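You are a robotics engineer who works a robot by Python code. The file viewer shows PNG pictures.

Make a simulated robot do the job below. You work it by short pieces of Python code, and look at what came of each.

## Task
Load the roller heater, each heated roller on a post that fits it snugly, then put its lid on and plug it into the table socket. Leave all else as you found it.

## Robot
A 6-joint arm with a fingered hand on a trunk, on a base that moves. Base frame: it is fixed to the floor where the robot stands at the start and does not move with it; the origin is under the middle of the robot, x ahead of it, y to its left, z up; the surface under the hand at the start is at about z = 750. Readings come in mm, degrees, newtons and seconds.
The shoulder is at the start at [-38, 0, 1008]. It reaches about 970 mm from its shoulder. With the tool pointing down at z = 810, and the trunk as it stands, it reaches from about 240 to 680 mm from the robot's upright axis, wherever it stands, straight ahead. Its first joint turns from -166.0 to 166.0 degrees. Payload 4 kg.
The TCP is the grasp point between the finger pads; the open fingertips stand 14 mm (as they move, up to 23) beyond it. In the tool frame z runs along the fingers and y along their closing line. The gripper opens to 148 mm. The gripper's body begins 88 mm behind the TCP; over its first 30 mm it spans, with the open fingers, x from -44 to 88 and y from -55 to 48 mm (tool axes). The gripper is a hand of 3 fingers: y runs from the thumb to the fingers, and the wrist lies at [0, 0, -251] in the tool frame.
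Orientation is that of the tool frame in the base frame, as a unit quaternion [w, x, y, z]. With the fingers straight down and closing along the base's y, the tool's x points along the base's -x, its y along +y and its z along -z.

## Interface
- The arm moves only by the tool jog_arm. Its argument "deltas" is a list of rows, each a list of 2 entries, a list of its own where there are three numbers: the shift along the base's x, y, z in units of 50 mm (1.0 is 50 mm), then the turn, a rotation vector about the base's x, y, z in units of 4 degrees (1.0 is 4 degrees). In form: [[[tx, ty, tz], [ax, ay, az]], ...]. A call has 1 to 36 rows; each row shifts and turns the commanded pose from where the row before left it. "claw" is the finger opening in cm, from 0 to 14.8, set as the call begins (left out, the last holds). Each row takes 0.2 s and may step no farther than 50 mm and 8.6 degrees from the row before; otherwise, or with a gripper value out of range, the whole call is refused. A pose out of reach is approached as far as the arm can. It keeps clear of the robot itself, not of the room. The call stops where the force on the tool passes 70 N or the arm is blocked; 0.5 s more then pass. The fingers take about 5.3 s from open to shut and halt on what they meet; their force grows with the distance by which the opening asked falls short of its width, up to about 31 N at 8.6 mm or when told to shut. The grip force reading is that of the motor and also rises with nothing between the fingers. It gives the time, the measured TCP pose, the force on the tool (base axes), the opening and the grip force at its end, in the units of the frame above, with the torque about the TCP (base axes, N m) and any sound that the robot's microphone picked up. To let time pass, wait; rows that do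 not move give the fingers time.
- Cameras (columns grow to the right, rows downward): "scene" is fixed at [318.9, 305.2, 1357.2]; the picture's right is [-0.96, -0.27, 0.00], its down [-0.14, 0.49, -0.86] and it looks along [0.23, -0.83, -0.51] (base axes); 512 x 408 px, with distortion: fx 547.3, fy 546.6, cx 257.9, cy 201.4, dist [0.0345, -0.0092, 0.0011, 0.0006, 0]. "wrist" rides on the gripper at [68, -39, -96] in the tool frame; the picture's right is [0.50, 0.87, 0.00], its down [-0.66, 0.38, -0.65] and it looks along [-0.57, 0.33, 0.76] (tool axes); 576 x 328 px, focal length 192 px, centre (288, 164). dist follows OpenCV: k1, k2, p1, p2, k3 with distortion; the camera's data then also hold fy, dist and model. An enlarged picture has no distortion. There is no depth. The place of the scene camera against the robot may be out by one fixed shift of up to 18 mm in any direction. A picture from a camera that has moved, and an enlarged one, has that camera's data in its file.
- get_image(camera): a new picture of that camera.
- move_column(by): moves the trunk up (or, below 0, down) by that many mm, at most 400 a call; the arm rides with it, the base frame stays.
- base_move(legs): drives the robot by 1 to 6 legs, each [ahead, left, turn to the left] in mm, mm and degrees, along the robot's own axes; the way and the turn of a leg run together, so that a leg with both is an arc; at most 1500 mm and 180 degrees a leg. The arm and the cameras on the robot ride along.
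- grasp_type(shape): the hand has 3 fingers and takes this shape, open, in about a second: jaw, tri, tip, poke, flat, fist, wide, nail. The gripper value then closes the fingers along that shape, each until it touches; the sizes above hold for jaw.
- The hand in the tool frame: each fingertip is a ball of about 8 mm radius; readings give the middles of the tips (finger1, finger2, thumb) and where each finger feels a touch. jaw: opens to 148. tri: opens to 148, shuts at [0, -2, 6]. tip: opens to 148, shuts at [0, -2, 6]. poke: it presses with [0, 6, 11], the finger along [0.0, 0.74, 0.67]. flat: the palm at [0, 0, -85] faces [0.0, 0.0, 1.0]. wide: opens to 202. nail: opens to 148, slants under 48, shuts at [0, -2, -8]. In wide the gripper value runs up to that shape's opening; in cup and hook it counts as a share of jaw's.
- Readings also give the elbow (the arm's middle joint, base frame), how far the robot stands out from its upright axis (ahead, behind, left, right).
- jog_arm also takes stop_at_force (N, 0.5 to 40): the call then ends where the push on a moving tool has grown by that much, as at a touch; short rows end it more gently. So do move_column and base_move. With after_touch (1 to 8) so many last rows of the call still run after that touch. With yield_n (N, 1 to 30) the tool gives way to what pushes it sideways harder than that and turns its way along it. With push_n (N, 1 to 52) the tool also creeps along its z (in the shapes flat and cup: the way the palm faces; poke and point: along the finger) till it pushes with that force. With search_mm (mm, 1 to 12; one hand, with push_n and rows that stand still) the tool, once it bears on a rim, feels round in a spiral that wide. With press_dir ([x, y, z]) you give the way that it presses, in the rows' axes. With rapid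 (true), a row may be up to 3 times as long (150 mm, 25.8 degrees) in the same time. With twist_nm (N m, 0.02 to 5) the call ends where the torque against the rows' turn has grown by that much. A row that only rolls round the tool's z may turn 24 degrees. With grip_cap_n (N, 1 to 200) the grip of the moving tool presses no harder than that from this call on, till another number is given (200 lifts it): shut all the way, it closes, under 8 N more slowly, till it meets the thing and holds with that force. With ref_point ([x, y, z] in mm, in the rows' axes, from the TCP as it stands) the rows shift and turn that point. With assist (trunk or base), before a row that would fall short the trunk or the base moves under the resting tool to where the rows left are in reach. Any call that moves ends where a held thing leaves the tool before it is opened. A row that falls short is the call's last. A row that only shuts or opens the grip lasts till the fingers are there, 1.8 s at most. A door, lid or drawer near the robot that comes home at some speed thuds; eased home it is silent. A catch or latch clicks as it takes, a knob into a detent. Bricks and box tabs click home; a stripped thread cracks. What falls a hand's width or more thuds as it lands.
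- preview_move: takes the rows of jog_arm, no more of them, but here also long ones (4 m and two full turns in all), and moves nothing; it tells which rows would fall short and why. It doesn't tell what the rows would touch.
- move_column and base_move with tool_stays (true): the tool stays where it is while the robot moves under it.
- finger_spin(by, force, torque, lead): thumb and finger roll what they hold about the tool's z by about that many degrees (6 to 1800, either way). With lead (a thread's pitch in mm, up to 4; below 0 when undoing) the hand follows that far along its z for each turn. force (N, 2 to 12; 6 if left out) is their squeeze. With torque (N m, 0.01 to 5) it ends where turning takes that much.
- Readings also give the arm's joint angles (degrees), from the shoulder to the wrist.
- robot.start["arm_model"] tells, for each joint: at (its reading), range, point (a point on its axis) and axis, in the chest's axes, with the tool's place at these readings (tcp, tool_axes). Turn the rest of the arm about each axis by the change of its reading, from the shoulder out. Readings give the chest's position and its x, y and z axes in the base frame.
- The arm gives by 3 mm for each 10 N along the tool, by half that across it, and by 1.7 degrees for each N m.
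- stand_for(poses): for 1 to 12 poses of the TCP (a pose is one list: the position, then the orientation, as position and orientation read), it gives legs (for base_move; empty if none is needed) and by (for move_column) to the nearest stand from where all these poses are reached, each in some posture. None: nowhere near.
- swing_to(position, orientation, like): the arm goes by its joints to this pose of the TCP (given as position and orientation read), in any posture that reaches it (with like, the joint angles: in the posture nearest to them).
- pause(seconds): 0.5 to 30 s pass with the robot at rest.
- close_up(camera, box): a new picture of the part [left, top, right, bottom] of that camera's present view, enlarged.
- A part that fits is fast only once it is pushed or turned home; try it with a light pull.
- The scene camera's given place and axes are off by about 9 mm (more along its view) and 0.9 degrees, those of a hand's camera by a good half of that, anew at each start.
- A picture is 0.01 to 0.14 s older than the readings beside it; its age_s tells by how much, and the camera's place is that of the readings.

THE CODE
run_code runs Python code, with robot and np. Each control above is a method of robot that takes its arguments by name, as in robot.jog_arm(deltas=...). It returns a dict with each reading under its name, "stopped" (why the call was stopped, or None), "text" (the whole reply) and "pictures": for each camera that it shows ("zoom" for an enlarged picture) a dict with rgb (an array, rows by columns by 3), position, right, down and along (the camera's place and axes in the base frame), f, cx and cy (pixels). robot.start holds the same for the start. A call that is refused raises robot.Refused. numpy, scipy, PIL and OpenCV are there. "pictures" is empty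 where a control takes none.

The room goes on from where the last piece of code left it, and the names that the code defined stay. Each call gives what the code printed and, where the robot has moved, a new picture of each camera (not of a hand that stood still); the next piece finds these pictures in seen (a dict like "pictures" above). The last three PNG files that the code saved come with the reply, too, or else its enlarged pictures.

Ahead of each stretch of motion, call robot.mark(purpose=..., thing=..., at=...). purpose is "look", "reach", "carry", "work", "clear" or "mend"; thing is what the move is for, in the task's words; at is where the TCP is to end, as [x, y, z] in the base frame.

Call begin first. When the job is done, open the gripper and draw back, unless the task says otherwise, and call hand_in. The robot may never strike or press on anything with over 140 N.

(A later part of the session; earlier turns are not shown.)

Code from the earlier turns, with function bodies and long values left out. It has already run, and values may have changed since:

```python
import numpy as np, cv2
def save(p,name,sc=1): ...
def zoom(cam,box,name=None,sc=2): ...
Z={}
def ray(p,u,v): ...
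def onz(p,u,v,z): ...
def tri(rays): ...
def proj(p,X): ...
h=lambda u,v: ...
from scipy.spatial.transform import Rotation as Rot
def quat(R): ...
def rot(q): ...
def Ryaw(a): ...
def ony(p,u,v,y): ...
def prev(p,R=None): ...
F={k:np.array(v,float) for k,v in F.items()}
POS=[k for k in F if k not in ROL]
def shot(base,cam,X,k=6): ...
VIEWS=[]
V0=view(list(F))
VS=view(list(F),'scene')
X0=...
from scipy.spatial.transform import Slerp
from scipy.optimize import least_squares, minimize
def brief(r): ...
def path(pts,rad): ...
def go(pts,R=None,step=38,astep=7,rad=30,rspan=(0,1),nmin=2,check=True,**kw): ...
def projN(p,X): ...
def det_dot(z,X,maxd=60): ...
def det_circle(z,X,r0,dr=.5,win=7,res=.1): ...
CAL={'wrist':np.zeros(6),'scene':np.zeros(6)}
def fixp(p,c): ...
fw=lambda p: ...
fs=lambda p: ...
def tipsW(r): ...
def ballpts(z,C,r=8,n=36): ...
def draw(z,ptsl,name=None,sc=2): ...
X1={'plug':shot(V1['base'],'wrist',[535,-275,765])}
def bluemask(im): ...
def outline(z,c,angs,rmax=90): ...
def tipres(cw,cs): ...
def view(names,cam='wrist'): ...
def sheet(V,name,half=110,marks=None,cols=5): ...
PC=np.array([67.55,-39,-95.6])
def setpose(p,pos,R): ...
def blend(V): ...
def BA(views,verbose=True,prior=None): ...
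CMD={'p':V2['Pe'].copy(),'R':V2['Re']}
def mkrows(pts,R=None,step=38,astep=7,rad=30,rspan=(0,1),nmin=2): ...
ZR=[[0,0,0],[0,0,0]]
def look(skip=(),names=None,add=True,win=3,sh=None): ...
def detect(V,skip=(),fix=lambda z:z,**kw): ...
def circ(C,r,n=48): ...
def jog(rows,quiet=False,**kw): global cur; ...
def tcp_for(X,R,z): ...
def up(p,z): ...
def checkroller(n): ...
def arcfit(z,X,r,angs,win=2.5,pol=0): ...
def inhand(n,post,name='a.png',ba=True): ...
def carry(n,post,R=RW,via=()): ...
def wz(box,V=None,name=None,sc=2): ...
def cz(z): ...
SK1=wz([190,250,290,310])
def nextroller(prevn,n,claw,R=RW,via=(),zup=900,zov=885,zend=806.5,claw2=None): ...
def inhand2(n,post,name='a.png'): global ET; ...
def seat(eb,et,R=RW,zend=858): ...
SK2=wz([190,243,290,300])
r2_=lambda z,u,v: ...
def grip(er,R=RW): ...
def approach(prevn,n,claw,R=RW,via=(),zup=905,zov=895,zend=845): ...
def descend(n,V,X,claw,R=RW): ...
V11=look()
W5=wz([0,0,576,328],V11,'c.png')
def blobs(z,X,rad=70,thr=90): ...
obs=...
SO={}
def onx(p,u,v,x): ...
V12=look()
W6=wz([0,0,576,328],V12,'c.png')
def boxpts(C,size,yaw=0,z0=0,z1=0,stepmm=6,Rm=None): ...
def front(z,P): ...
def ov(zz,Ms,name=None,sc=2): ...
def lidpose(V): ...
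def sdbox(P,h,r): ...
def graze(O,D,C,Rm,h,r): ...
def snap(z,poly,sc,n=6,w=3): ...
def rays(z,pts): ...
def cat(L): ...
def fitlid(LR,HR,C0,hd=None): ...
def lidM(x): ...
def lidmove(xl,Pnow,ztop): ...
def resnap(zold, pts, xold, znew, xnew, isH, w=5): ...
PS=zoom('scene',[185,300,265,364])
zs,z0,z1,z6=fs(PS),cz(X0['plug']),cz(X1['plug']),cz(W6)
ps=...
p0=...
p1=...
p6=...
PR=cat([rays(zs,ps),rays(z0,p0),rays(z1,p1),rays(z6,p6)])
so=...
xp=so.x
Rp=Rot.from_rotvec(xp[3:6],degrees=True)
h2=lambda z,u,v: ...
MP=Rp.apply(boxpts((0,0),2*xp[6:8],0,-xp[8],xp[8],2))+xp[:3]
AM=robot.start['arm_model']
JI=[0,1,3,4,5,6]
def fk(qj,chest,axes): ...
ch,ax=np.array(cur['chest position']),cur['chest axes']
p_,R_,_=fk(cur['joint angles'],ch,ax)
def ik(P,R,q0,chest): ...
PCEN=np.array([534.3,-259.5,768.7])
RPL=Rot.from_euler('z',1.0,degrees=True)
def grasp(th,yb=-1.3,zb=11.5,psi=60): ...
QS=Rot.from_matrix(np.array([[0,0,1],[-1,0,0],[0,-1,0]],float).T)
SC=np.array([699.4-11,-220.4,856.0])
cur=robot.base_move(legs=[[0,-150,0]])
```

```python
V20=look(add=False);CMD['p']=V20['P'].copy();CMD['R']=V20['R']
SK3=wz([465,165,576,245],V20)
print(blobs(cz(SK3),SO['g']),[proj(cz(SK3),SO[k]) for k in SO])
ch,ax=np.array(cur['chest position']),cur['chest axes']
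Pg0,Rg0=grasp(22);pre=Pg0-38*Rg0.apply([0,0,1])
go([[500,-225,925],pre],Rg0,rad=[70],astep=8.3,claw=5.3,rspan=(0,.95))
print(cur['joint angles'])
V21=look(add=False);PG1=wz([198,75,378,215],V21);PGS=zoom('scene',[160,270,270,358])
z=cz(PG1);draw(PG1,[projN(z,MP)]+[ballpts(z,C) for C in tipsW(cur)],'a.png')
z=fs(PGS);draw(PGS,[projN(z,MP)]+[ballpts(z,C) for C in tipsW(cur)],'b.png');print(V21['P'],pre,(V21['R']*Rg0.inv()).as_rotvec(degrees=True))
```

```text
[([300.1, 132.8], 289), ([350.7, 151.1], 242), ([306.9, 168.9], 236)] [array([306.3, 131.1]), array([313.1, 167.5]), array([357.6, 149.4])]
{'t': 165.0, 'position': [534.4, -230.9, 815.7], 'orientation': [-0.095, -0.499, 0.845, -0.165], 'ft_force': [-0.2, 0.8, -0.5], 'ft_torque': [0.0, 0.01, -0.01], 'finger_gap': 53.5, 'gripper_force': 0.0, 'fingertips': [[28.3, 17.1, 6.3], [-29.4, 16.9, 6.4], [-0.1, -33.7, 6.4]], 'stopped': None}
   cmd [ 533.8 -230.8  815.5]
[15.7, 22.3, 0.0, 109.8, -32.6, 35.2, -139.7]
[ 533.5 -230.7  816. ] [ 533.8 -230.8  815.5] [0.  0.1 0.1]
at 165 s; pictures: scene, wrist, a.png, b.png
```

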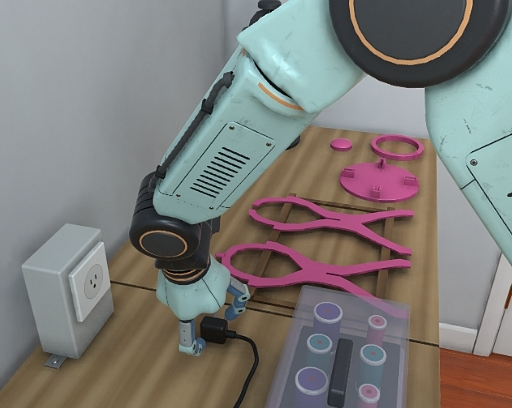

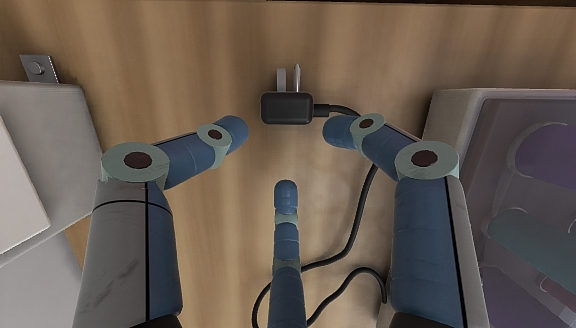

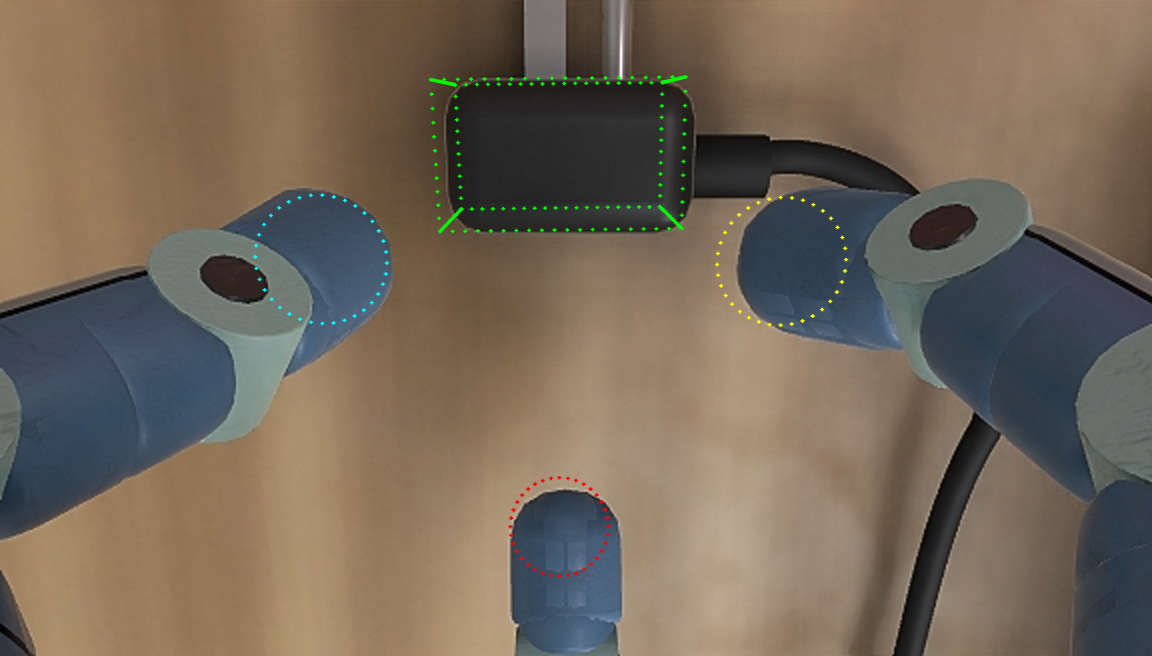

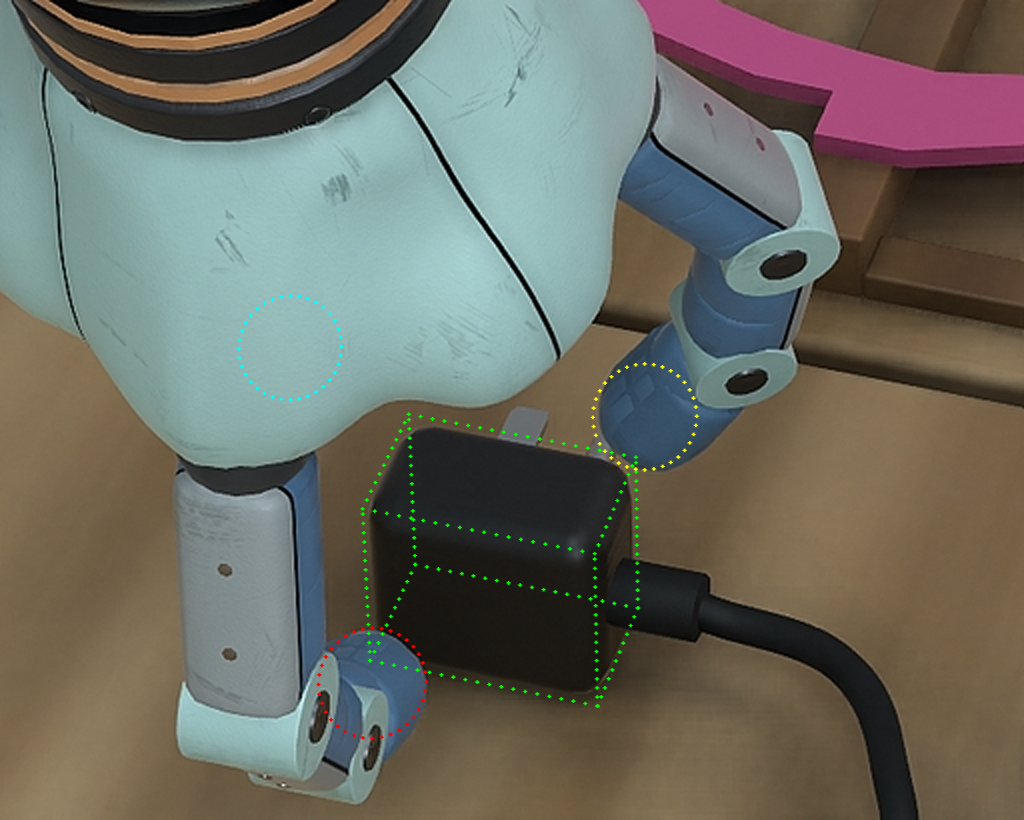

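```python
PG2=wz([238,55,338,135],V21,'a.png')
print(blobs(cz(W6),SO['g'],40,60))
def addobs(V,z,d):
    for k,uv in d.items(): V['z'][k]=z;V['uv'][k]=np.array(uv,float)
    if not any(V is W for W in VIEWS):VIEWS.append(V)
for i,(zz,V) in enumerate([(X0['sock'],V0),(X0['ssock'],VS),(SK1,SK1['V']),(SK2,SK2['V'])]): addobs(V,zz,{'h'+k:o[i] for k,o in obs.items()})
addobs(V20,SK3,{'hg':(300.1,132.8),'hr':(306.9,168.9),'hl':(350.7,151.1)})
def darkc(z,uv,r=5):
    g=z['rgb'].astype(float).mean(2);u,v=int(round(uv[0])),int(round(uv[1]));rx,ry=r if hasattr(r,'__len__') else (r,r)
    w=g[v-ry:v+ry+1,u-rx:u+rx+1];w=np.clip(np.percentile(w,85)-w-15,0,None);yy,xx=np.mgrid[v-ry:v+ry+1,u-rx:u+rx+1];return np.array([(w*xx).sum(),(w*yy).sum()])/w.sum()
addobs(V12,W6,{'hg':darkc(W6,(232,267),(6,8)),'hr':darkc(W6,(221,285.5),(6,11)),'hl':darkc(W6,(235,291.5),(6,11))})
addobs(V11,W5,{});print(V11['uv'],V12['uv'])
FR={'h'+k:v.copy() for k,v in SO.items()}
from scipy.sparse import lil_matrix
def BA2():
    views=VIEWS;names=[n for n in F if any(n in V['uv'] for V in views)];fr=list(FR);wv=[V for V in views if V['cam']=='wrist']
    j0=14+2*len(names);j1=j0+3*len(fr)
    x0=np.r_[CAL['wrist'],CAL['scene'],F['purple3'][2],F['S1'][2],np.concatenate([F[n][:2] for n in names]),np.concatenate([FR[n] for n in fr]),np.zeros(6*len(wv))]
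    def pts(x):
        d={n:np.r_[x[14+2*i:16+2*i],x[13] if n in POS else x[12]] for i,n in enumerate(names)};d.update({n:x[j0+3*i:j0+3*i+3].copy() for i,n in enumerate(fr)});return d
    def res(x,rep=False):
        Pn=pts(x);o=[];j=j1
        for V in views:
            c=x[:6] if V['cam']=='wrist' else x[6:12];b=dict(V['base'])
            if V['cam']=='wrist':
                e=x[j:j+6];j+=6;o+=list(e/np.r_[.45,.45,.45,.1,.1,.1])
                V['Pe'],V['Re']=V['P']+e[:3],Rot.from_rotvec(e[3:],degrees=True)*V['R'];setpose(b,V['Pe'],V['Re'])
            b=fixp(b,c);rr=[]
            for n,uv in V['uv'].items():
                z=dict(b,f=V['z'][n]['f'],cx=V['z'][n]['cx'],cy=V['z'][n]['cy']);z.pop('fy',None);rr+=list(proj(z,Pn[n])-uv)
            if rep and rr:print(len(rr)//2,np.abs(rr).max().round(1),e.round(2).tolist())
            o+=list(np.array(rr)/.3)
        o+=list(x[:6]/np.r_[4,4,4,.4,.4,.4])+list(x[6:12]/np.r_[14,14,14,.8,.8,.8])+list(tipres(x[:6],0)*.4)
        return np.array(o)
    so=least_squares(res,x0,loss='soft_l1',f_scale=2,max_nfev=25);x=so.x;sd=np.sqrt(np.diag(np.linalg.inv(so.jac.T@so.jac)))
    CAL['wrist']=x[:6].copy();CAL['scene']=x[6:12].copy();d=pts(x)
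    for n in d:(FR if n in FR else F)[n]=d[n]
    res(x,True);print('wrist',x[:6].round(2).tolist(),sd[:6].round(2).tolist(),'scene',x[6:12].round(2).tolist(),x[12:14],FR)
print(CAL);BA2()
```

```text
[([231.7, 267.3], 48), ([220.3, 285.7], 50), ([234.7, 291.7], 40)]
{'pink3': array([290.8, 168. ])} {'teal1': array([293.3, 166.2]), 'hg': array([231.7, 267.2]), 'hr': array([220.3, 285.5]), 'hl': array([234.8, 291.4])}
{'wrist': array([ 1.2, -1.3,  3.4, -0.5,  0.4,  0.6]), 'scene': array([ 1.5,  2.6, -9. , -0.2,  0.5, -0.4])}
17 0.3 [0.26, 0.29, -0.07, 0.05, -0.03, 0.08]
13 0.2 [0.26, 0.29, -0.07, 0.05, -0.03, 0.08]
9 0.2 [-0.28, -0.17, -0.54, 0.07, 0.03, 0.06]
5 0.3 [0.55, 0.36, -0.23, -0.2, -0.03, -0.07]
4 0.5 [0.37, -1.16, -0.53, 0.01, 0.09, 0.09]
11 0.3 [0.43, -0.14, 0.03, -0.0, -0.01, -0.02]
11 0.3 [-0.12, 0.47, 0.03, 0.03, 0.02, -0.04]
6 0.1 [-0.84, 0.02, 0.75, 0.07, 0.04, -0.03]
6 0.2 [-0.33, 0.69, 0.07, -0.05, -0.03, -0.02]
6 0.2 [-0.3, 0.72, 0.08, -0.05, -0.02, -0.03]
14 0.3 [0.02, 0.17, 0.44, 0.05, -0.01, -0.05]
3 0.1 [0.33, -0.26, -0.15, -0.01, -0.02, -0.06]
2 0.1 [1.33, -0.11, -1.27, 0.02, 0.0, -0.3]
9 0.4 [-0.19, -0.23, -0.09, 0.01, 0.04, -0.04]
6 0.1 [0.45, -0.48, -0.27, -0.03, -0.05, -0.04]
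2 0.2 [-2.08, -0.23, 1.17, -0.03, 0.01, 0.93]
6 0.2 [0.07, -0.04, 0.56, 0.1, 0.0, -0.01]
2 0.0 [-0.15, -0.08, -0.15, 0.02, -0.02, 0.0]
3 0.1 [-0.02, 0.17, 0.06, 0.01, -0.01, 0.05]
4 0.3 [-0.25, -0.1, 0.15, -0.02, -0.08, 0.09]
1 0.0 [0.02, -0.02, -0.01, -0.0, -0.0, -0.0]
wrist [1.22, -0.98, 1.33, -0.51, 0.39, 0.55] [0.33, 0.82, 1.11, 0.03, 0.04, 0.04] scene [2.59, 1.22, -10.42, -0.21, 0.53, -0.38] [814.  854.1] {'hg': array([ 698.6, -220.3,  849.2]), 'hr': array([ 698.6, -226.6,  861.1]), 'hl': array([ 698.7, -214. ,  861.1])}
at 165 s; pictures: a.png
```

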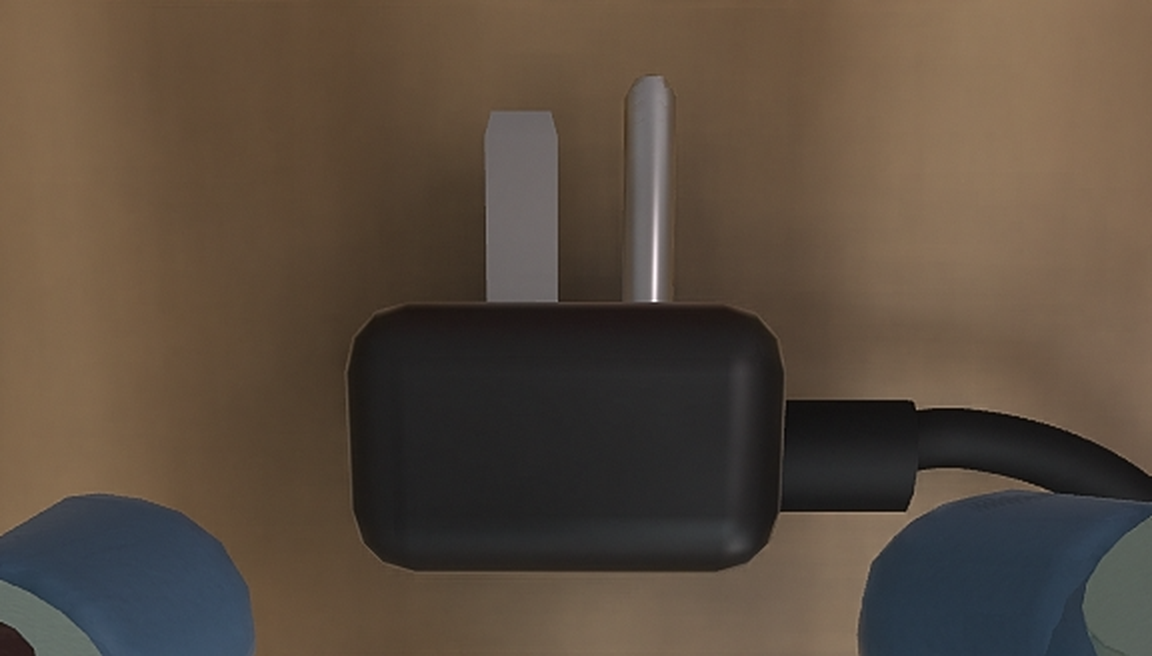

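```python
VIEWS[:]=[V for V in VIEWS if V['cam']=='scene' or not(len(V['uv'])==2 and np.linalg.norm(V['Pe']-V['P'])>1.5)]
import io,contextlib
b=io.StringIO()
with contextlib.redirect_stdout(b):BA2()
print(b.getvalue().split('\n')[-2])
zs,z0,z1,z6,z7=fs(PS),cz(X0['plug']),cz(X1['plug']),cz(W6),cz(PG2)
p7=np.vstack([snap(z7,p,2,4) for p in ([(410,303),(480,303)],[(565,302),(620,302)],[(347,380),(351,510)],[(420,571),(715,570)],[(783,365),(783,395)])])
PR=cat([rays(zs,ps),rays(z0,p0),rays(z1,p1),rays(z6,p6)]);O7,D7=rays(z7,p7)
def resp(x):
    R=Rot.from_euler('z',x[3],degrees=True);return np.r_[graze(*PR,x[:3],R,x[4:7],x[7]),graze(O7+x[8:11],D7,x[:3],R,x[4:7],x[7]),x[8:11]*.3]
so=least_squares(resp,[534,-259,769,1,19,11,17,3,0,0,0],loss='soft_l1',f_scale=.3,jac='3-point');xq=so.x;print(xq.round(2).tolist(),np.sqrt(np.mean(so.fun**2)))
RPL=Rot.from_euler('z',xq[3],degrees=True);z7c=dict(z7,position=z7['position']+xq[8:11])
for nm,rs in {'gnd tip':[h2(zs,514,211),h2(z0,518,291),h2(z1,434,294),h2(z7c,651,75)],'upper blade tip':[h2(zs,410,178),h2(z0,509,352),h2(z1,464,384),h2(z7c,521,111)]}.items():
    X,e=tri(rs);print(nm,RPL.inv().apply(X-xq[:3]),np.round(e,2))
a=onz(z7c,521/2,140/2,776);b=onz(z7c,522/2,298/2,776);print('yaw of blade',np.degrees(np.arctan2(*(a-b)[1::-1]))+90)
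MP=RPL.apply(boxpts((0,0),2*xq[4:6],0,-xq[6],xq[6],2))+xq[:3]
z=fs(PGS);draw(PGS,[projN(z,MP)]+[ballpts(z,C) for C in V21['P']+xq[8:11]+V21['R'].apply(cur['fingertips'])],'b.png');
```

```text
wrist [1.26, -1.04, 1.56, -0.52, 0.4, 0.54] [0.35, 0.82, 1.13, 0.03, 0.04, 0.04] scene [2.61, 1.37, -10.2, -0.21, 0.51, -0.39] [813.9 853.9] {'hg': array([ 698.7, -220.2,  849. ]), 'hr': array([ 698.7, -226.5,  860.9]), 'hl': array([ 698.7, -213.8,  860.9])}
[533.54, -259.57, 769.65, 0.67, 19.68, 11.69, 17.52, 5.12, 1.13, -0.26, -0.3] 0.23656265921539113
gnd tip [ -8.  -31.6   0.9] [0.2 0.3 0.5 0.1]
upper blade tip [  4.  -27.8   7. ] [0.2 0.2 0.1 0.1]
yaw of blade 0.4626191771698842
at 165 s; pictures: b.png
```

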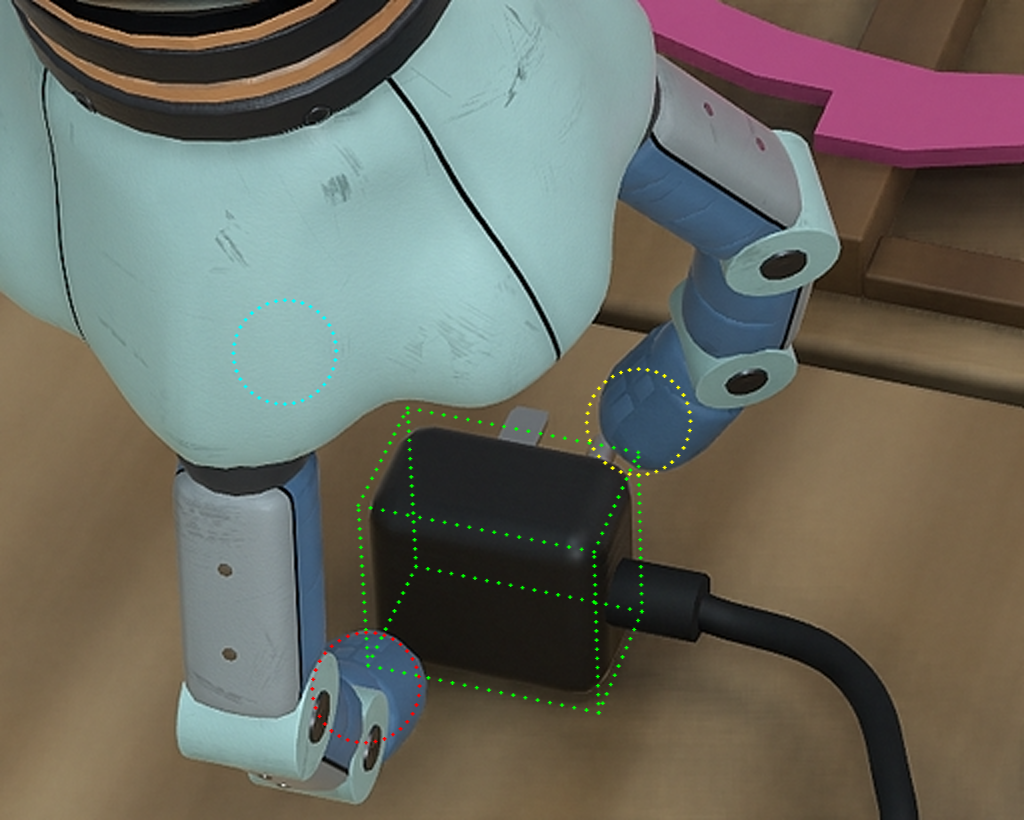

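```python
PCEN=np.array([533.5,-259.6,769.6]);RPL=Rot.from_euler('z',.6,degrees=True)
def grasp(th,yb=-1.8,zb=11.3,psi=60):
    R=RPL*Rot.from_euler('x',-th,degrees=True)*Ryaw(psi)
    fwd=Ryaw(psi).inv().apply([0,-1,0]);mid=15.2*fwd+[0,0,6]
    return PCEN+RPL.apply([0,yb,zb])-R.apply(mid),R
SC=np.array([698.7-11.5,-220.2,857.0])
Pg,Rg=grasp(35);Rf=QS*RPL.inv()*Rg;Pf=SC+(QS*RPL.inv()).apply(Pg-PCEN);Ppre=Pf-[34,0,0]
qa,e=ik(Pg+[0,0,45],Rg,cur['joint angles'],ch);qb,e2=ik(Ppre,Rf,[41,63,0,67,-90,-99,-109],ch);print(qa,qb,e,e2)
JP=[]
for t in np.linspace(0,1,13):
    p_,R_,pts=fk(qa+(qb-qa)*t,ch,ax);JP.append((p_,R_));print(round(t,2),p_,R_.apply([0,0,1]).round(2).tolist(),'cord dir',(R_*Rg.inv()).apply([-1,0,0]).round(2).tolist(),'cam',p_+R_.apply(PC))
```

```text
[  11.3   23.6    0.   111.8  -55.2   40.2 -116.1] [  43.5   59.8    0.    76.   -92.  -100.9 -114.7] 3.1177585089663494e-13 3.7231633124802426e-13
0.0 [ 533.4 -245.5  822.1] [0.01, -0.57, -0.82] cord dir [-1.0, 0.0, 0.0] cam [ 533.4 -254.6  945.1]
0.08 [ 582.9 -251.7  801.8] [0.17, -0.5, -0.85] cord dir [-0.99, -0.09, -0.13] cam [ 568.6 -271.1  922.8]
0.17 [ 628.2 -254.4  787.3] [0.32, -0.41, -0.86] cord dir [-0.95, -0.17, -0.26] cam [ 601.7 -285.4  903.7]
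0.25 [ 667.7 -253.7  778.1] [0.45, -0.3, -0.84] cord dir [-0.89, -0.24, -0.39] cam [ 631.8 -297.3  887.8]
0.33 [ 700.2 -250.2  773.9] [0.57, -0.17, -0.8] cord dir [-0.81, -0.29, -0.51] cam [ 657.7 -306.9  874.9]
0.42 [ 724.4 -244.6  774.1] [0.67, -0.04, -0.75] cord dir [-0.72, -0.33, -0.61] cam [ 678.7 -314.5  864.9]
0.5 [ 739.8 -237.8  778.2] [0.73, 0.11, -0.67] cord dir [-0.61, -0.34, -0.71] cam [ 694.  -320.4  857.6]
0.58 [ 745.7 -230.7  785.8] [0.77, 0.25, -0.58] cord dir [-0.5, -0.34, -0.8] cam [ 702.9 -325.1  852.8]
0.67 [ 742.  -224.3  796.2] [0.78, 0.39, -0.48] cord dir [-0.39, -0.31, -0.87] cam [ 705.3 -329.1  850.2]
0.75 [ 729.  -219.9  809.1] [0.77, 0.52, -0.37] cord dir [-0.28, -0.26, -0.92] cam [ 700.8 -333.   849.5]
0.83 [ 706.9 -218.3  823.8] [0.73, 0.64, -0.25] cord dir [-0.18, -0.19, -0.97] cam [ 689.6 -337.5  850.6]
0.92 [ 676.7 -220.6  839.9] [0.66, 0.74, -0.13] cord dir [-0.09, -0.1, -0.99] cam [ 671.9 -343.2  853.2]
1.0 [ 639.1 -227.7  857. ] [0.57, 0.82, 0.0] cord dir [-0.01, 0.0, -1.0] cam [ 648.2 -350.7  857. ]
at 165 s; pictures: none, as the robot has not moved
```

```python
def carrypath(P0,R0_,P1,R1,q0,n=26):
    qa,_=ik(P0,R0_,q0,ch);qb,_=ik(P1,R1,[41,63,0,67,-90,-99,-109],ch)
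    C=path([P0,P0+[0,0,75],P1+[-25,0,2],P1],[45,15]);L=np.r_[0,np.cumsum(np.linalg.norm(np.diff(C,axis=0),axis=1)+1e-9)]
    k=np.arange(n)+.5;v=np.minimum(1,np.minimum(k,n-k)/2.5);u=np.r_[0,np.cumsum(v)]/v.sum()
    vw=np.clip(np.minimum(k-3,n-k)/2.5,0,1);w=np.r_[0,np.cumsum(vw)]/vw.sum()
    out=[];q=qa.copy()
    for ui,wi in zip(u,w):
        P=np.array([np.interp(ui*L[-1],L,C[:,j]) for j in range(3)]);q[4:]=qa[4:]+(qb[4:]-qa[4:])*wi
        def f(x):qq=q.copy();qq[[0,1,3]]=x;return fk(qq,ch,ax)[0]-P
        q[[0,1,3]]=least_squares(f,q[[0,1,3]]).x;p_,R_,pts=fk(q,ch,ax);out.append((p_,R_,q.copy(),pts))
    return out
def torows(poses):
    return [[((b[0]-a[0])/50).tolist(),((b[1]*a[1].inv()).as_rotvec(degrees=True)/4).tolist()] for a,b in zip(poses[:-1],poses[1:])]
cp=carrypath(Pg,Rg,Ppre,Rf,cur['joint angles'])
for p_,R_,q,pts in cp[::2]:print(p_,R_.apply([0,0,1]).round(2).tolist(),q[JI].round(),'wrist',pts[5].round(),'elb',pts[3].round())
rows=torows([(CMD['p'],CMD['R'])]+cp);print(max(np.linalg.norm(r[1])*4 for r in rows[1:]))
print(robot.preview_move(deltas=rows)['text'])
```

```text
[ 533.4 -245.5  777.1] [0.01, -0.57, -0.82] [  11.   29.  112.  -61.   37. -109.] wrist [ 532. -102.  982.] elb [ 341.  -54. 1269.]
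[ 533.4 -245.5  782.8] [0.01, -0.57, -0.82] [  11.   28.  112.  -61.   37. -109.] wrist [ 530. -101.  988.] elb [ 337.  -53. 1273.]
[ 533.4 -245.5  797. ] [0.04, -0.57, -0.82] [  12.   26.  114.  -61.   36. -109.] wrist [ 523. -103. 1003.] elb [ 325.  -52. 1285.]
[ 533.5 -245.5  811.3] [0.17, -0.49, -0.86] [  15.   21.  119.  -64.   25. -109.] wrist [ 492. -123. 1026.] elb [ 297.  -57. 1307.]
[ 535.5 -245.   825.4] [0.31, -0.38, -0.87] [  20.   16.  123.  -67.   12. -110.] wrist [ 458. -150. 1044.] elb [ 271.  -62. 1324.]
[ 541.  -243.8  838.4] [0.44, -0.26, -0.86] [  26.   14.  126.  -70.   -2. -110.] wrist [ 431. -178. 1054.] elb [ 255.  -68. 1333.]
[ 550.8 -241.7  848.3] [0.56, -0.14, -0.82] [  31.   14.  126.  -73.  -15. -111.] wrist [ 412. -207. 1054.] elb [ 250.  -79. 1333.]
[ 563.6 -238.8  853.8] [0.65, 0.0, -0.76] [  36.   17.  125.  -76.  -28. -112.] wrist [ 401. -239. 1044.] elb [ 255.  -97. 1326.]
[ 577.3 -235.8  855.9] [0.72, 0.15, -0.67] [  40.   21.  122.  -79.  -42. -112.] wrist [ 396. -274. 1025.] elb [ 268. -122. 1311.]
[ 591.2 -232.7  857. ] [0.77, 0.31, -0.56] [  43.   28.  117.  -82.  -55. -113.] wrist [ 398. -310.  997.] elb [ 284. -154. 1286.]
[ 605.1 -229.8  858.1] [0.78, 0.47, -0.41] [  45.   35.  110.  -85.  -69. -113.] wrist [ 409. -346.  961.] elb [ 301. -187. 1251.]
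[ 619.2 -228.1  858.3] [0.75, 0.62, -0.24] [  45.   45.  100.  -88.  -82. -114.] wrist [ 432. -383.  918.] elb [ 320. -218. 1203.]
[ 633.4 -227.7  857.5] [0.64, 0.76, -0.06] [  44.   55.   84.  -91.  -95. -114.] wrist [ 472. -419.  873.] elb [ 340. -242. 1141.]
[ 639.1 -227.7  857. ] [0.57, 0.82, 0.0] [  44.   60.   76.  -92. -101. -115.] wrist [ 495. -433.  857.] elb [ 347. -248. 1112.]
8.079180662350772
every row is in reach
fingertips at the last pose, as now bent (base frame): [[656.0, -232.0, 827.0], [614.0, -203.0, 858.0], [656.0, -232.0, 887.0]]
at 165 s; pictures: scene, wrist
```

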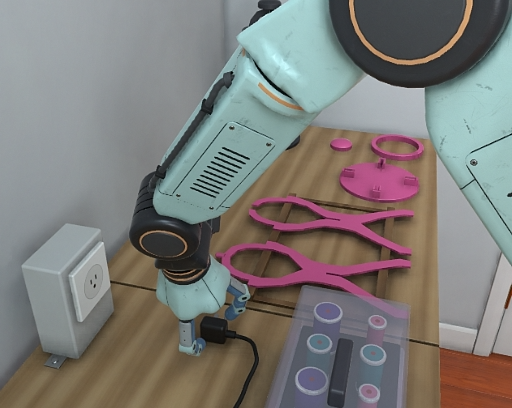

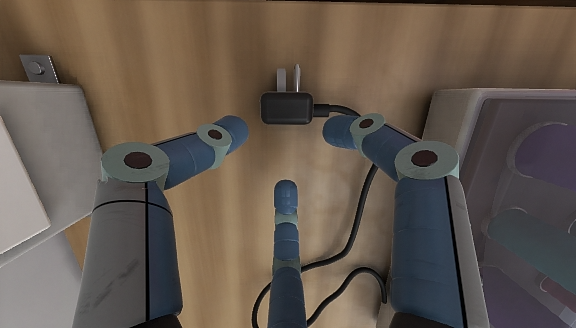

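```python
CMD['p']=CMD['p']+[.1,0,.4]
Pg0,Rg0=grasp(22)
go([Pg0],Rg0,step=5,stop_at_force=4)
V22=look(add=False);PG3=wz([208,100,368,210],V22);PGS=zoom('scene',[160,280,270,368])
print(V22['P'],Pg0,'tips in plug frame',RPL.inv().apply(V22['P']+V22['R'].apply(cur['fingertips'])-PCEN))
z=cz(PG3);draw(PG3,[projN(z,MP)],'a.png');save(PGS,'b.png',2)
```

```text
{'t': 167.4, 'position': [532.6, -245.5, 782.4], 'orientation': [-0.095, -0.495, 0.848, -0.166], 'ft_force': [0.3, -2.1, -0.7], 'ft_torque': [-0.01, 0.06, -0.04], 'finger_gap': 53.5, 'gripper_force': 0.0, 'fingertips': [[28.3, 17.1, 6.3], [-29.4, 16.9, 6.4], [-0.1, -33.7, 6.4]], 'stopped': None}
   cmd [ 533.3 -245.1  780.8]
[ 533.  -245.4  782.4] [ 533.3 -245.1  780.8] tips in plug frame [[-29.3  -2.9  13. ]
 [ -0.3  43.3  -5.8]
 [ 28.9  -3.7  13.1]]
at 167 s; pictures: scene, wrist, a.png, b.png
```

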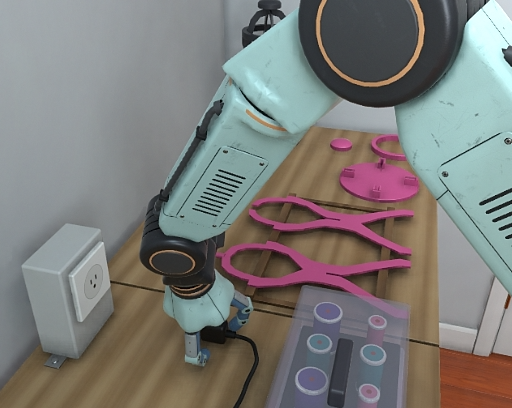

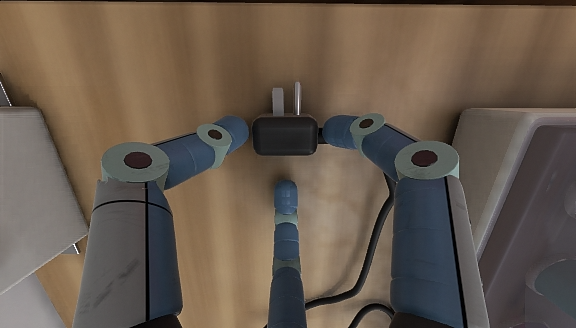

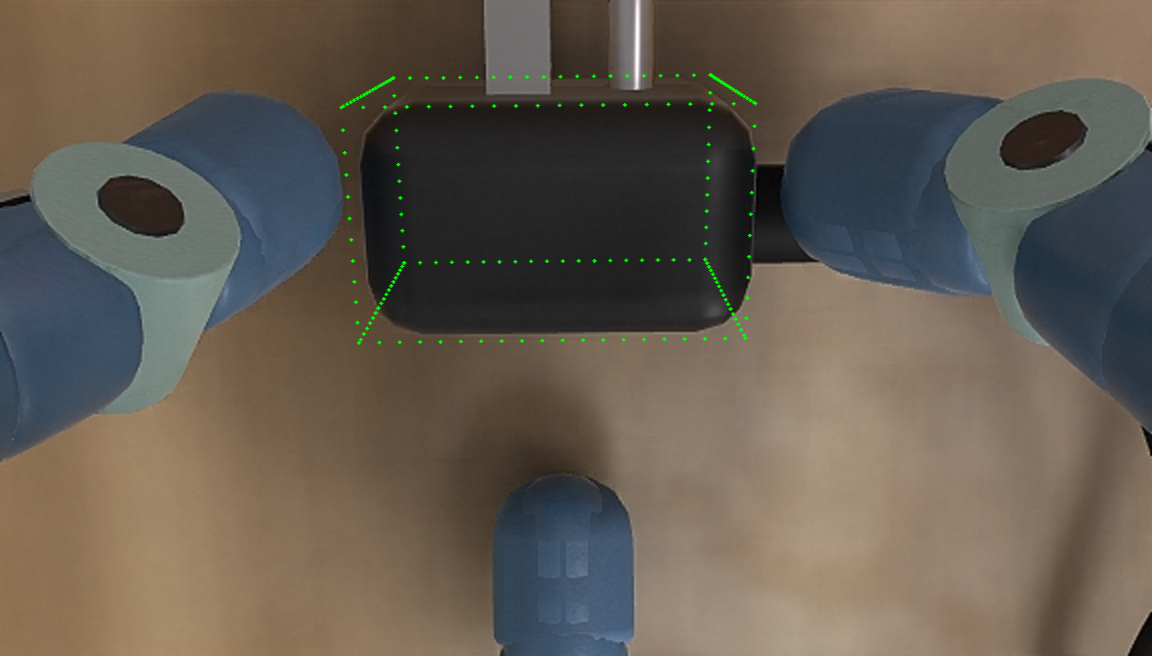

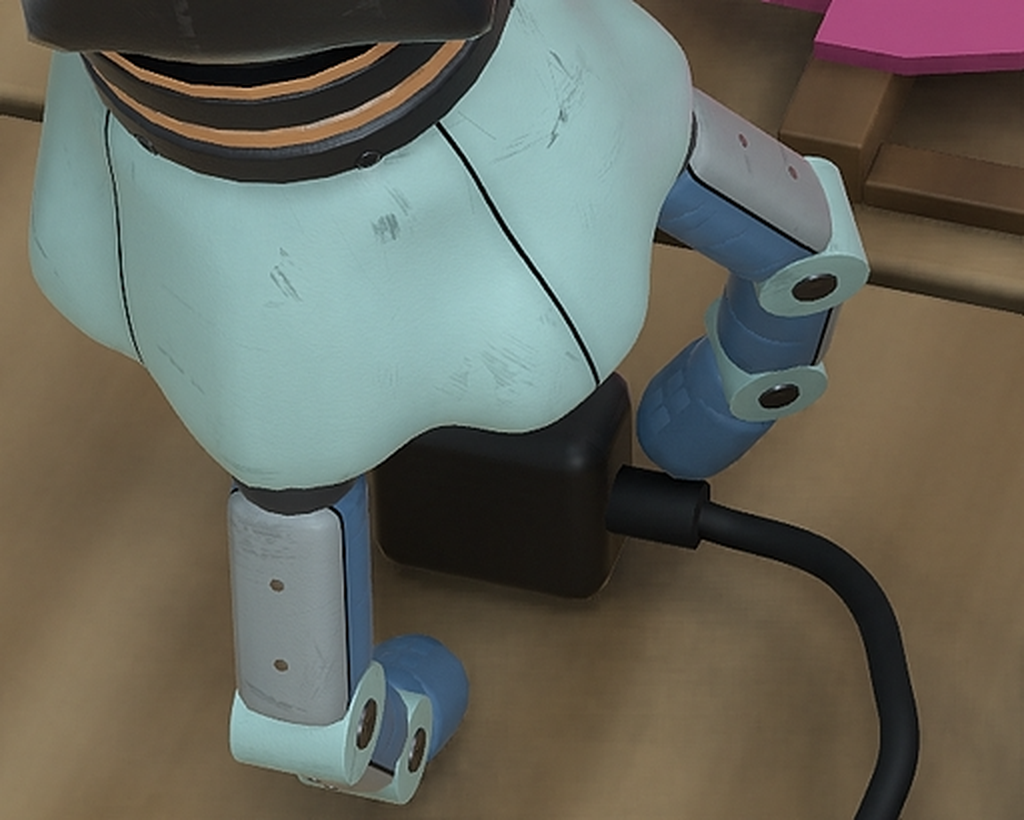

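```python
rows=[[[0,0,-.5/50],[0,0,0]],ZR]+torows([grasp(t) for t in np.linspace(22,35,8)])+[ZR]*8
jog(rows,claw=0,grip_cap_n=12)
V23=look(add=False);PG4=wz([208,85,368,195],V23);PGS=zoom('scene',[160,280,270,368])
print(V23['P'],'tips in plug frame',RPL.inv().apply(V23['P']+V23['R'].apply(cur['fingertips'])-PCEN))
z=cz(PG4);draw(PG4,[projN(z,MP)],'a.png');save(PGS,'b.png',2)
```

```text
{'t': 173.3, 'position': [532.4, -245.3, 778.1], 'orientation': [-0.149, -0.481, 0.823, -0.263], 'ft_force': [0.1, -0.2, 3.5], 'ft_torque': [0.03, 0.07, -0.01], 'finger_gap': 33.9, 'gripper_force': 12.0, 'fingertips': [[25.8, 14.9, 5.1], [-3.1, 1.7, 3.4], [0.2, -29.6, 5.3]], 'stopped': None}
    ['mean force: [-0.04, 0.48, 2.72]', 'touch: [[22.7, 13.2, 9.2], [-0.1, 2.1, 8.8], [3.1, -23.2, 4.9]]']
   cmd [ 533.4 -245.5  776.6]
[ 532.5 -245.7  777.5] tips in plug frame [[-26.6  -1.2  12.3]
 [ -0.7  14.8   3.1]
 [ 24.7  -1.4  12.3]]
at 173 s; pictures: scene, wrist, a.png, b.png
```

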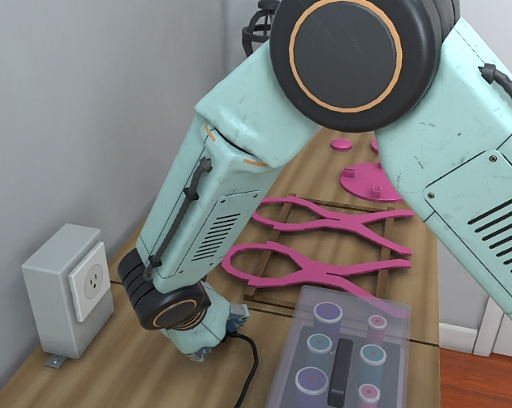

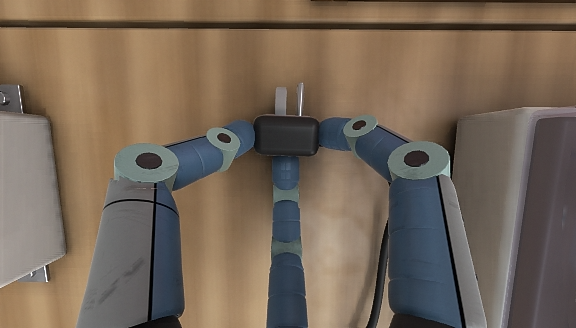

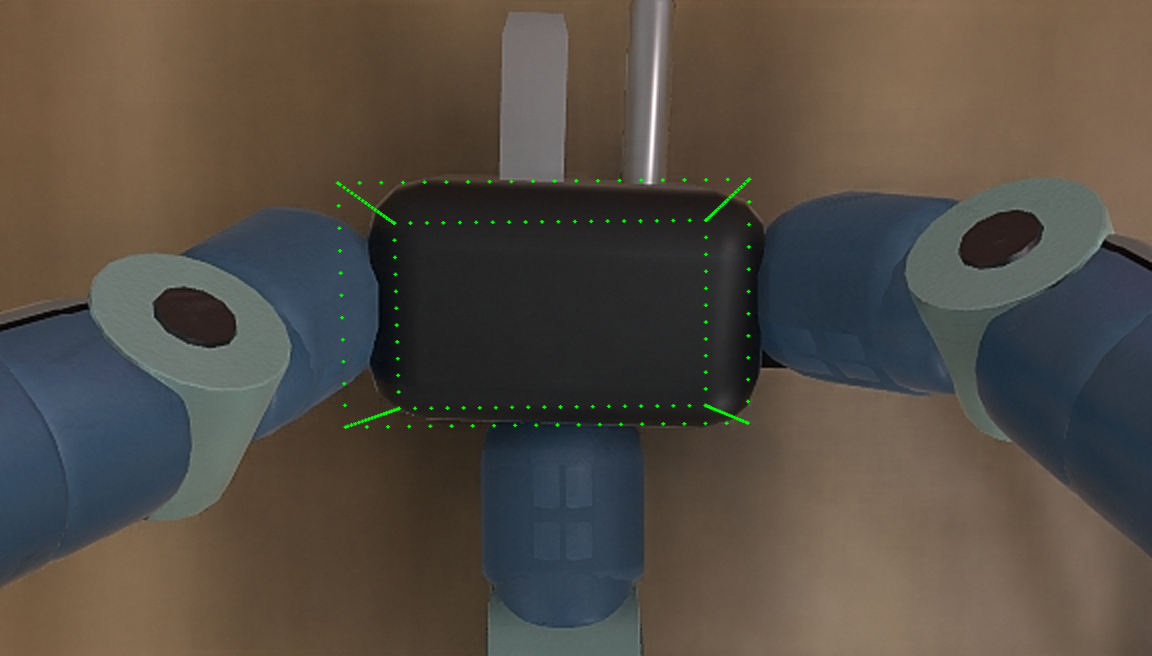

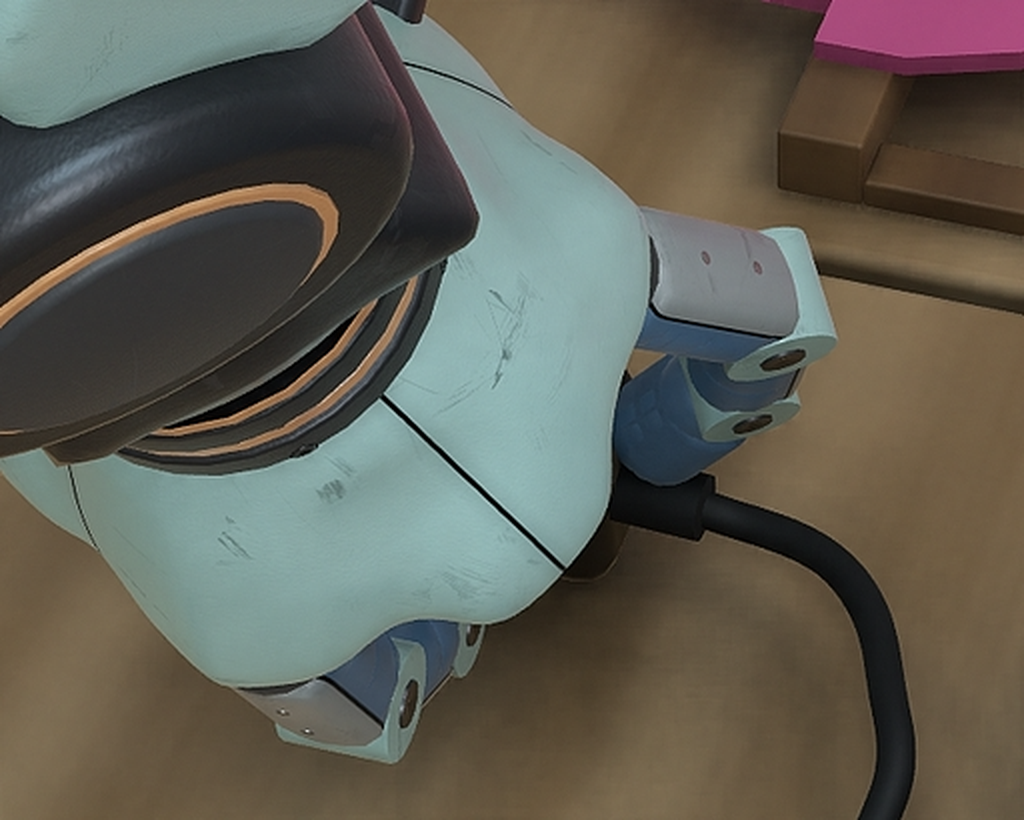

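```python
robot.mark(purpose='carry',thing='plug',at=Ppre.tolist())
go([CMD['p']+[0,0,20]],step=8)
V24=look(add=False);PG5=wz([208,70,368,180],V24,'a.png');PGS=zoom('scene',[160,270,270,358],'b.png')
```

```text
{'t': 174.5, 'position': [532.6, -246.0, 796.5], 'orientation': [-0.148, -0.48, 0.824, -0.262], 'ft_force': [-0.2, 0.9, -1.5], 'ft_torque': [0.04, -0.03, 0.02], 'finger_gap': 33.5, 'gripper_force': 12.2, 'fingertips': [[25.2, 15.9, 4.2], [-5.2, 2.4, 5.4], [0.2, -29.6, 5.3]], 'stopped': None}
    ['touch: [[22.8, 14.1, 7.8], [0.8, 0.6, 8.1], [1.3, -23.7, 5.2]]']
   cmd [ 533.4 -245.5  796.6]
at 174 s; pictures: scene, wrist, a.png, b.png
```

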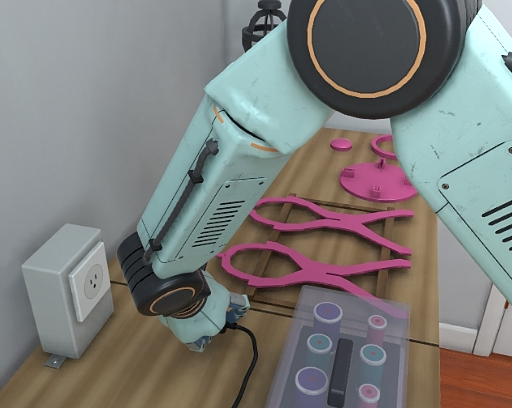

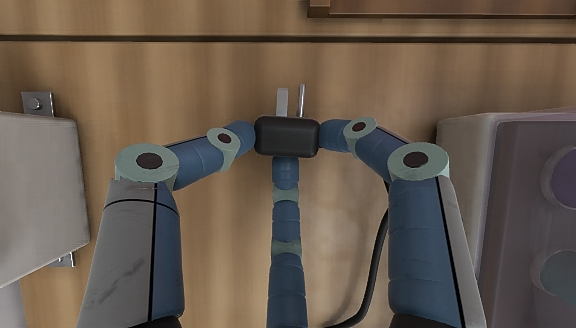

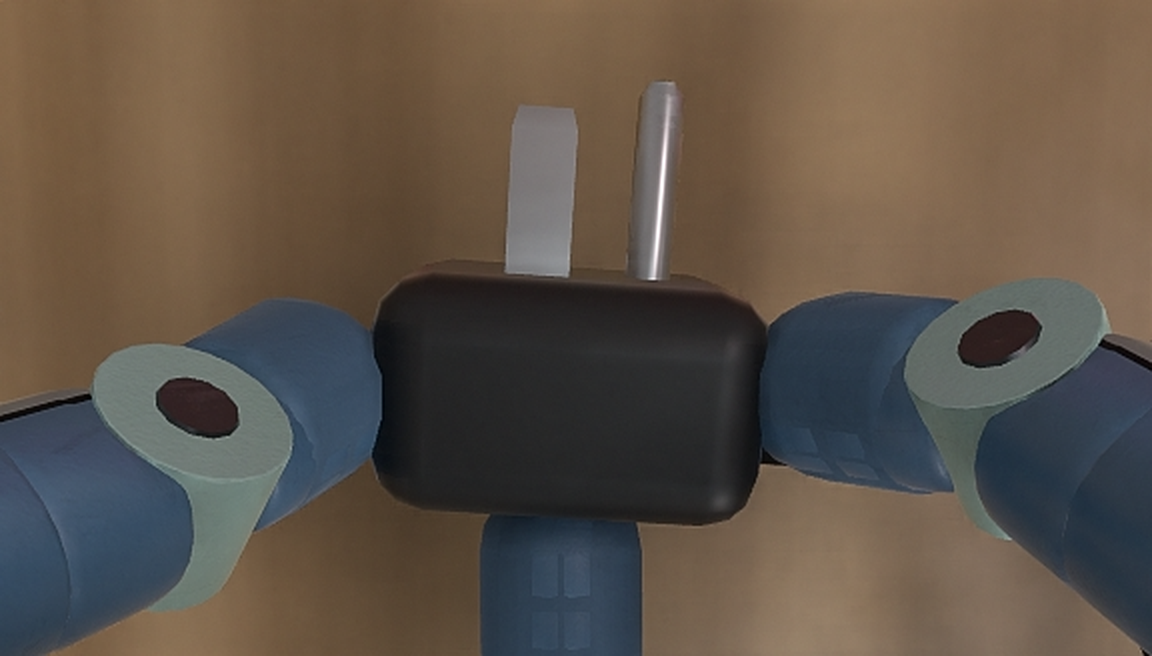

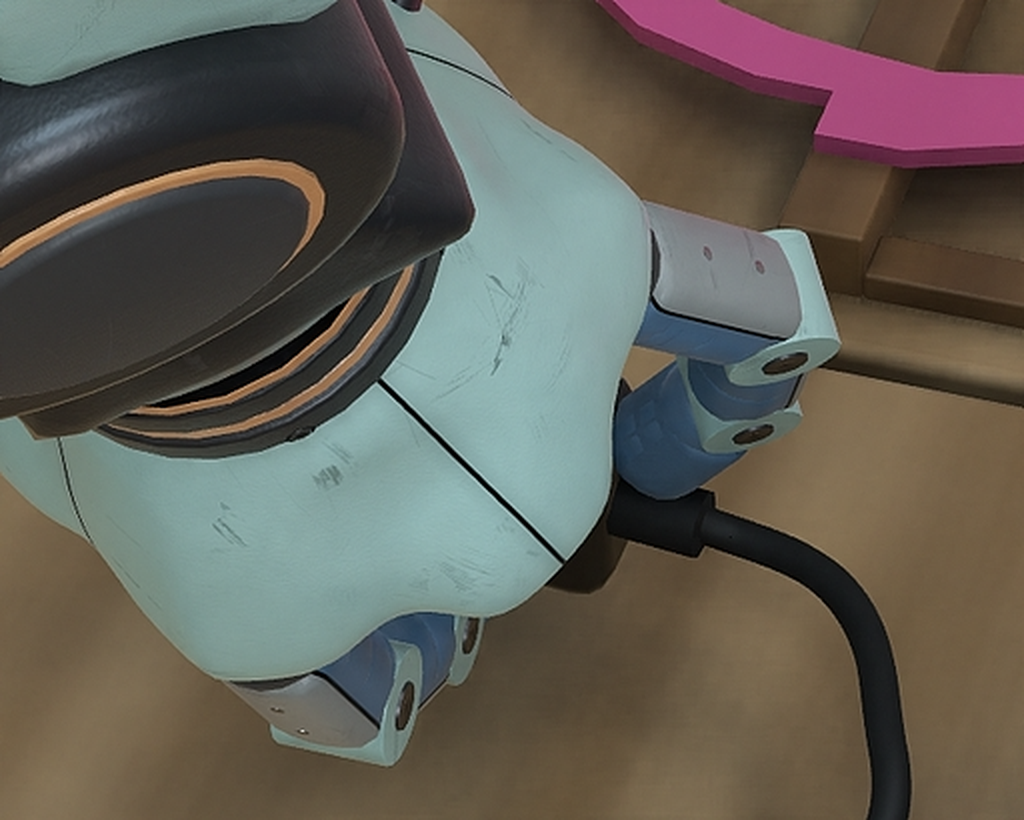

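```python
z3=cz(PG3)
p3=np.vstack([snap(z3,p,2,3,2) for p in ([(430,80),(478,80)],[(560,79),(600,79)],[(361,165),(367,280)],[(430,333),(690,331)],[(756,145),(756,160)])])
hp=lambda u,v:((u+.5)/2-.5,(v+.5)/2-.5)
DATA=[(zs,ps,{'gt':hp(514,211),'ut':hp(410,178)}),(z0,p0,{'gt':hp(518,291),'ut':hp(509,352),'lt':hp(516,310)}),(z1,p1,{'gt':hp(434,294),'ut':hp(464,384),'lt':hp(473,334)}),(z6,p6,{}),
(z7,p7,{'gt':hp(651,75),'ut':hp(521.5,111)}),(z3,p3,{'ur':hp(518.5,94),'gr':hp(631,90.5)})]
def feats(m):
    hx,hy,hz,r,bx,bl,gl=m
    return {'gt':np.array([bx-11.9,-gl,0]),'ut':np.array([bx,-bl,6.35]),'lt':np.array([bx,-bl,-6.35]),'ur':np.array([bx,-hy,7.1]),'gr':np.array([bx-11.9,-hy,2.4]),'lr':np.array([bx,-hy,-7.1])}
def perp(z,uv,X):
    o,d=ray(z,*uv);e=(X-o)-((X-o)@d)*d;return [e@z['right'],e@z['down']]
RY=[rays(z,p) for z,p,_ in DATA]
def resm(x):
    R=Rot.from_euler('z',x[3],degrees=True);m=x[4:11];f=feats(m);o=[]
    for i,((z,p,pt),(O,D)) in enumerate(zip(DATA,RY)):
        e=x[11+3*i:14+3*i];C=x[:3]+e;o+=list(graze(O,D,C,R,m[:3],m[3]))+list(e*.25)
        for k,uv in pt.items():o+=perp(z,uv,C+R.apply(f[k]))
    return np.array(o)
so=least_squares(resm,np.r_[xq[:8],3.7,28,31.6,np.zeros(18)],loss='soft_l1',f_scale=.2,jac='3-point');PM=so.x[4:11];print(so.x[:11].round(2).tolist(),np.sqrt(np.mean(so.fun**2)))
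def fitplug(data,C0,R0_,w=2):
    RY=[rays(z,p) if len(p) else None for z,p,_ in data];f=feats(PM)
    def res(x):
        R=Rot.from_rotvec(x[3:6],degrees=True)*R0_;C=C0+x[:3];o=[]
        for (z,p,pt),ry in zip(data,RY):
            if ry is not None:o+=list(graze(*ry,C,R,PM[:3],PM[3]))
            for k,uv in pt.items():o+=list(w*np.array(perp(z,uv,C+R.apply(f[k]))))
        return np.array(o)
    so=least_squares(res,np.zeros(6)+1e-3,loss='soft_l1',f_scale=.2,jac='3-point');sd=np.sqrt(np.diag(np.linalg.inv(so.jac.T@so.jac)))*.15
    print('fit rms',np.sqrt(np.mean(so.fun**2)).round(2),'d',so.x.round(2).tolist(),'sd',sd.round(2).tolist())
    return C0+so.x[:3],Rot.from_rotvec(so.x[3:6],degrees=True)*R0_
def plugM(C,R):
    hx,hy,hz,r,bx,bl,gl=PM;P=[boxpts((0,0),(2*hx,2*hy),0,-hz,hz,2)]
    Q=[[bx+s_*3.15,-y,zz] for s_ in(-1,1) for zz in(-6.35,6.35) for y in np.linspace(hy,bl,9)]+[[bx-11.9,-y,0] for y in np.linspace(hy,gl,11)]
    return [R.apply(P[0])+C,R.apply(np.array(Q))+C]
z5=cz(PG5)
def wristplug(z,sh=(0,0)):
    S=np.array(sh)
    return np.vstack([snap(z,np.array(p)+S,2,3,2.5) for p in ([(460,260),(500,262)],[(578,268),(620,271)],[(435,511),(478,513)],[(500,514),(630,521)],[(650,522),(700,525)])])
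p5=np.vstack([wristplug(z5),snap(z5,[(374,328),(373,342)],2,2,2),snap(z5,[(758,468),(756,485)],2,2,2)])
Cp,Rp=fitplug([(z5,p5,{'gt':hp(663,82),'ut':hp(546,106.5),'ur':hp(537.5,275),'gr':hp(648.5,280)})],PCEN+[0,0,20],RPL)
draw(PG5,[projN(z5,m) for m in plugM(Cp,Rp)]+[p5],'a.png')
print('tips in plug',Rp.inv().apply(V24['P']+V24['R'].apply(cur['fingertips'])-Cp),'tool z in plug',Rp.inv().apply(V24['R'].apply([0,0,1])).round(3).tolist())
```

```text
[533.15, -259.57, 770.25, 1.06, 19.6, 11.68, 17.28, 4.82, 3.96, 28.02, 31.68] 0.19983847872657493
fit rms 0.48 d [-1.46, -1.29, 5.25, -5.06, -4.81, -4.52] sd [0.14, 0.13, 0.64, 0.75, 1.06, 0.28]
tips in plug [[-24.9  -1.7   8.6]
 [ -0.3  16.8  -4.1]
 [ 26.8   1.    4.3]] tool z in plug [-0.025, -0.499, -0.866]
at 174 s; pictures: a.png
```

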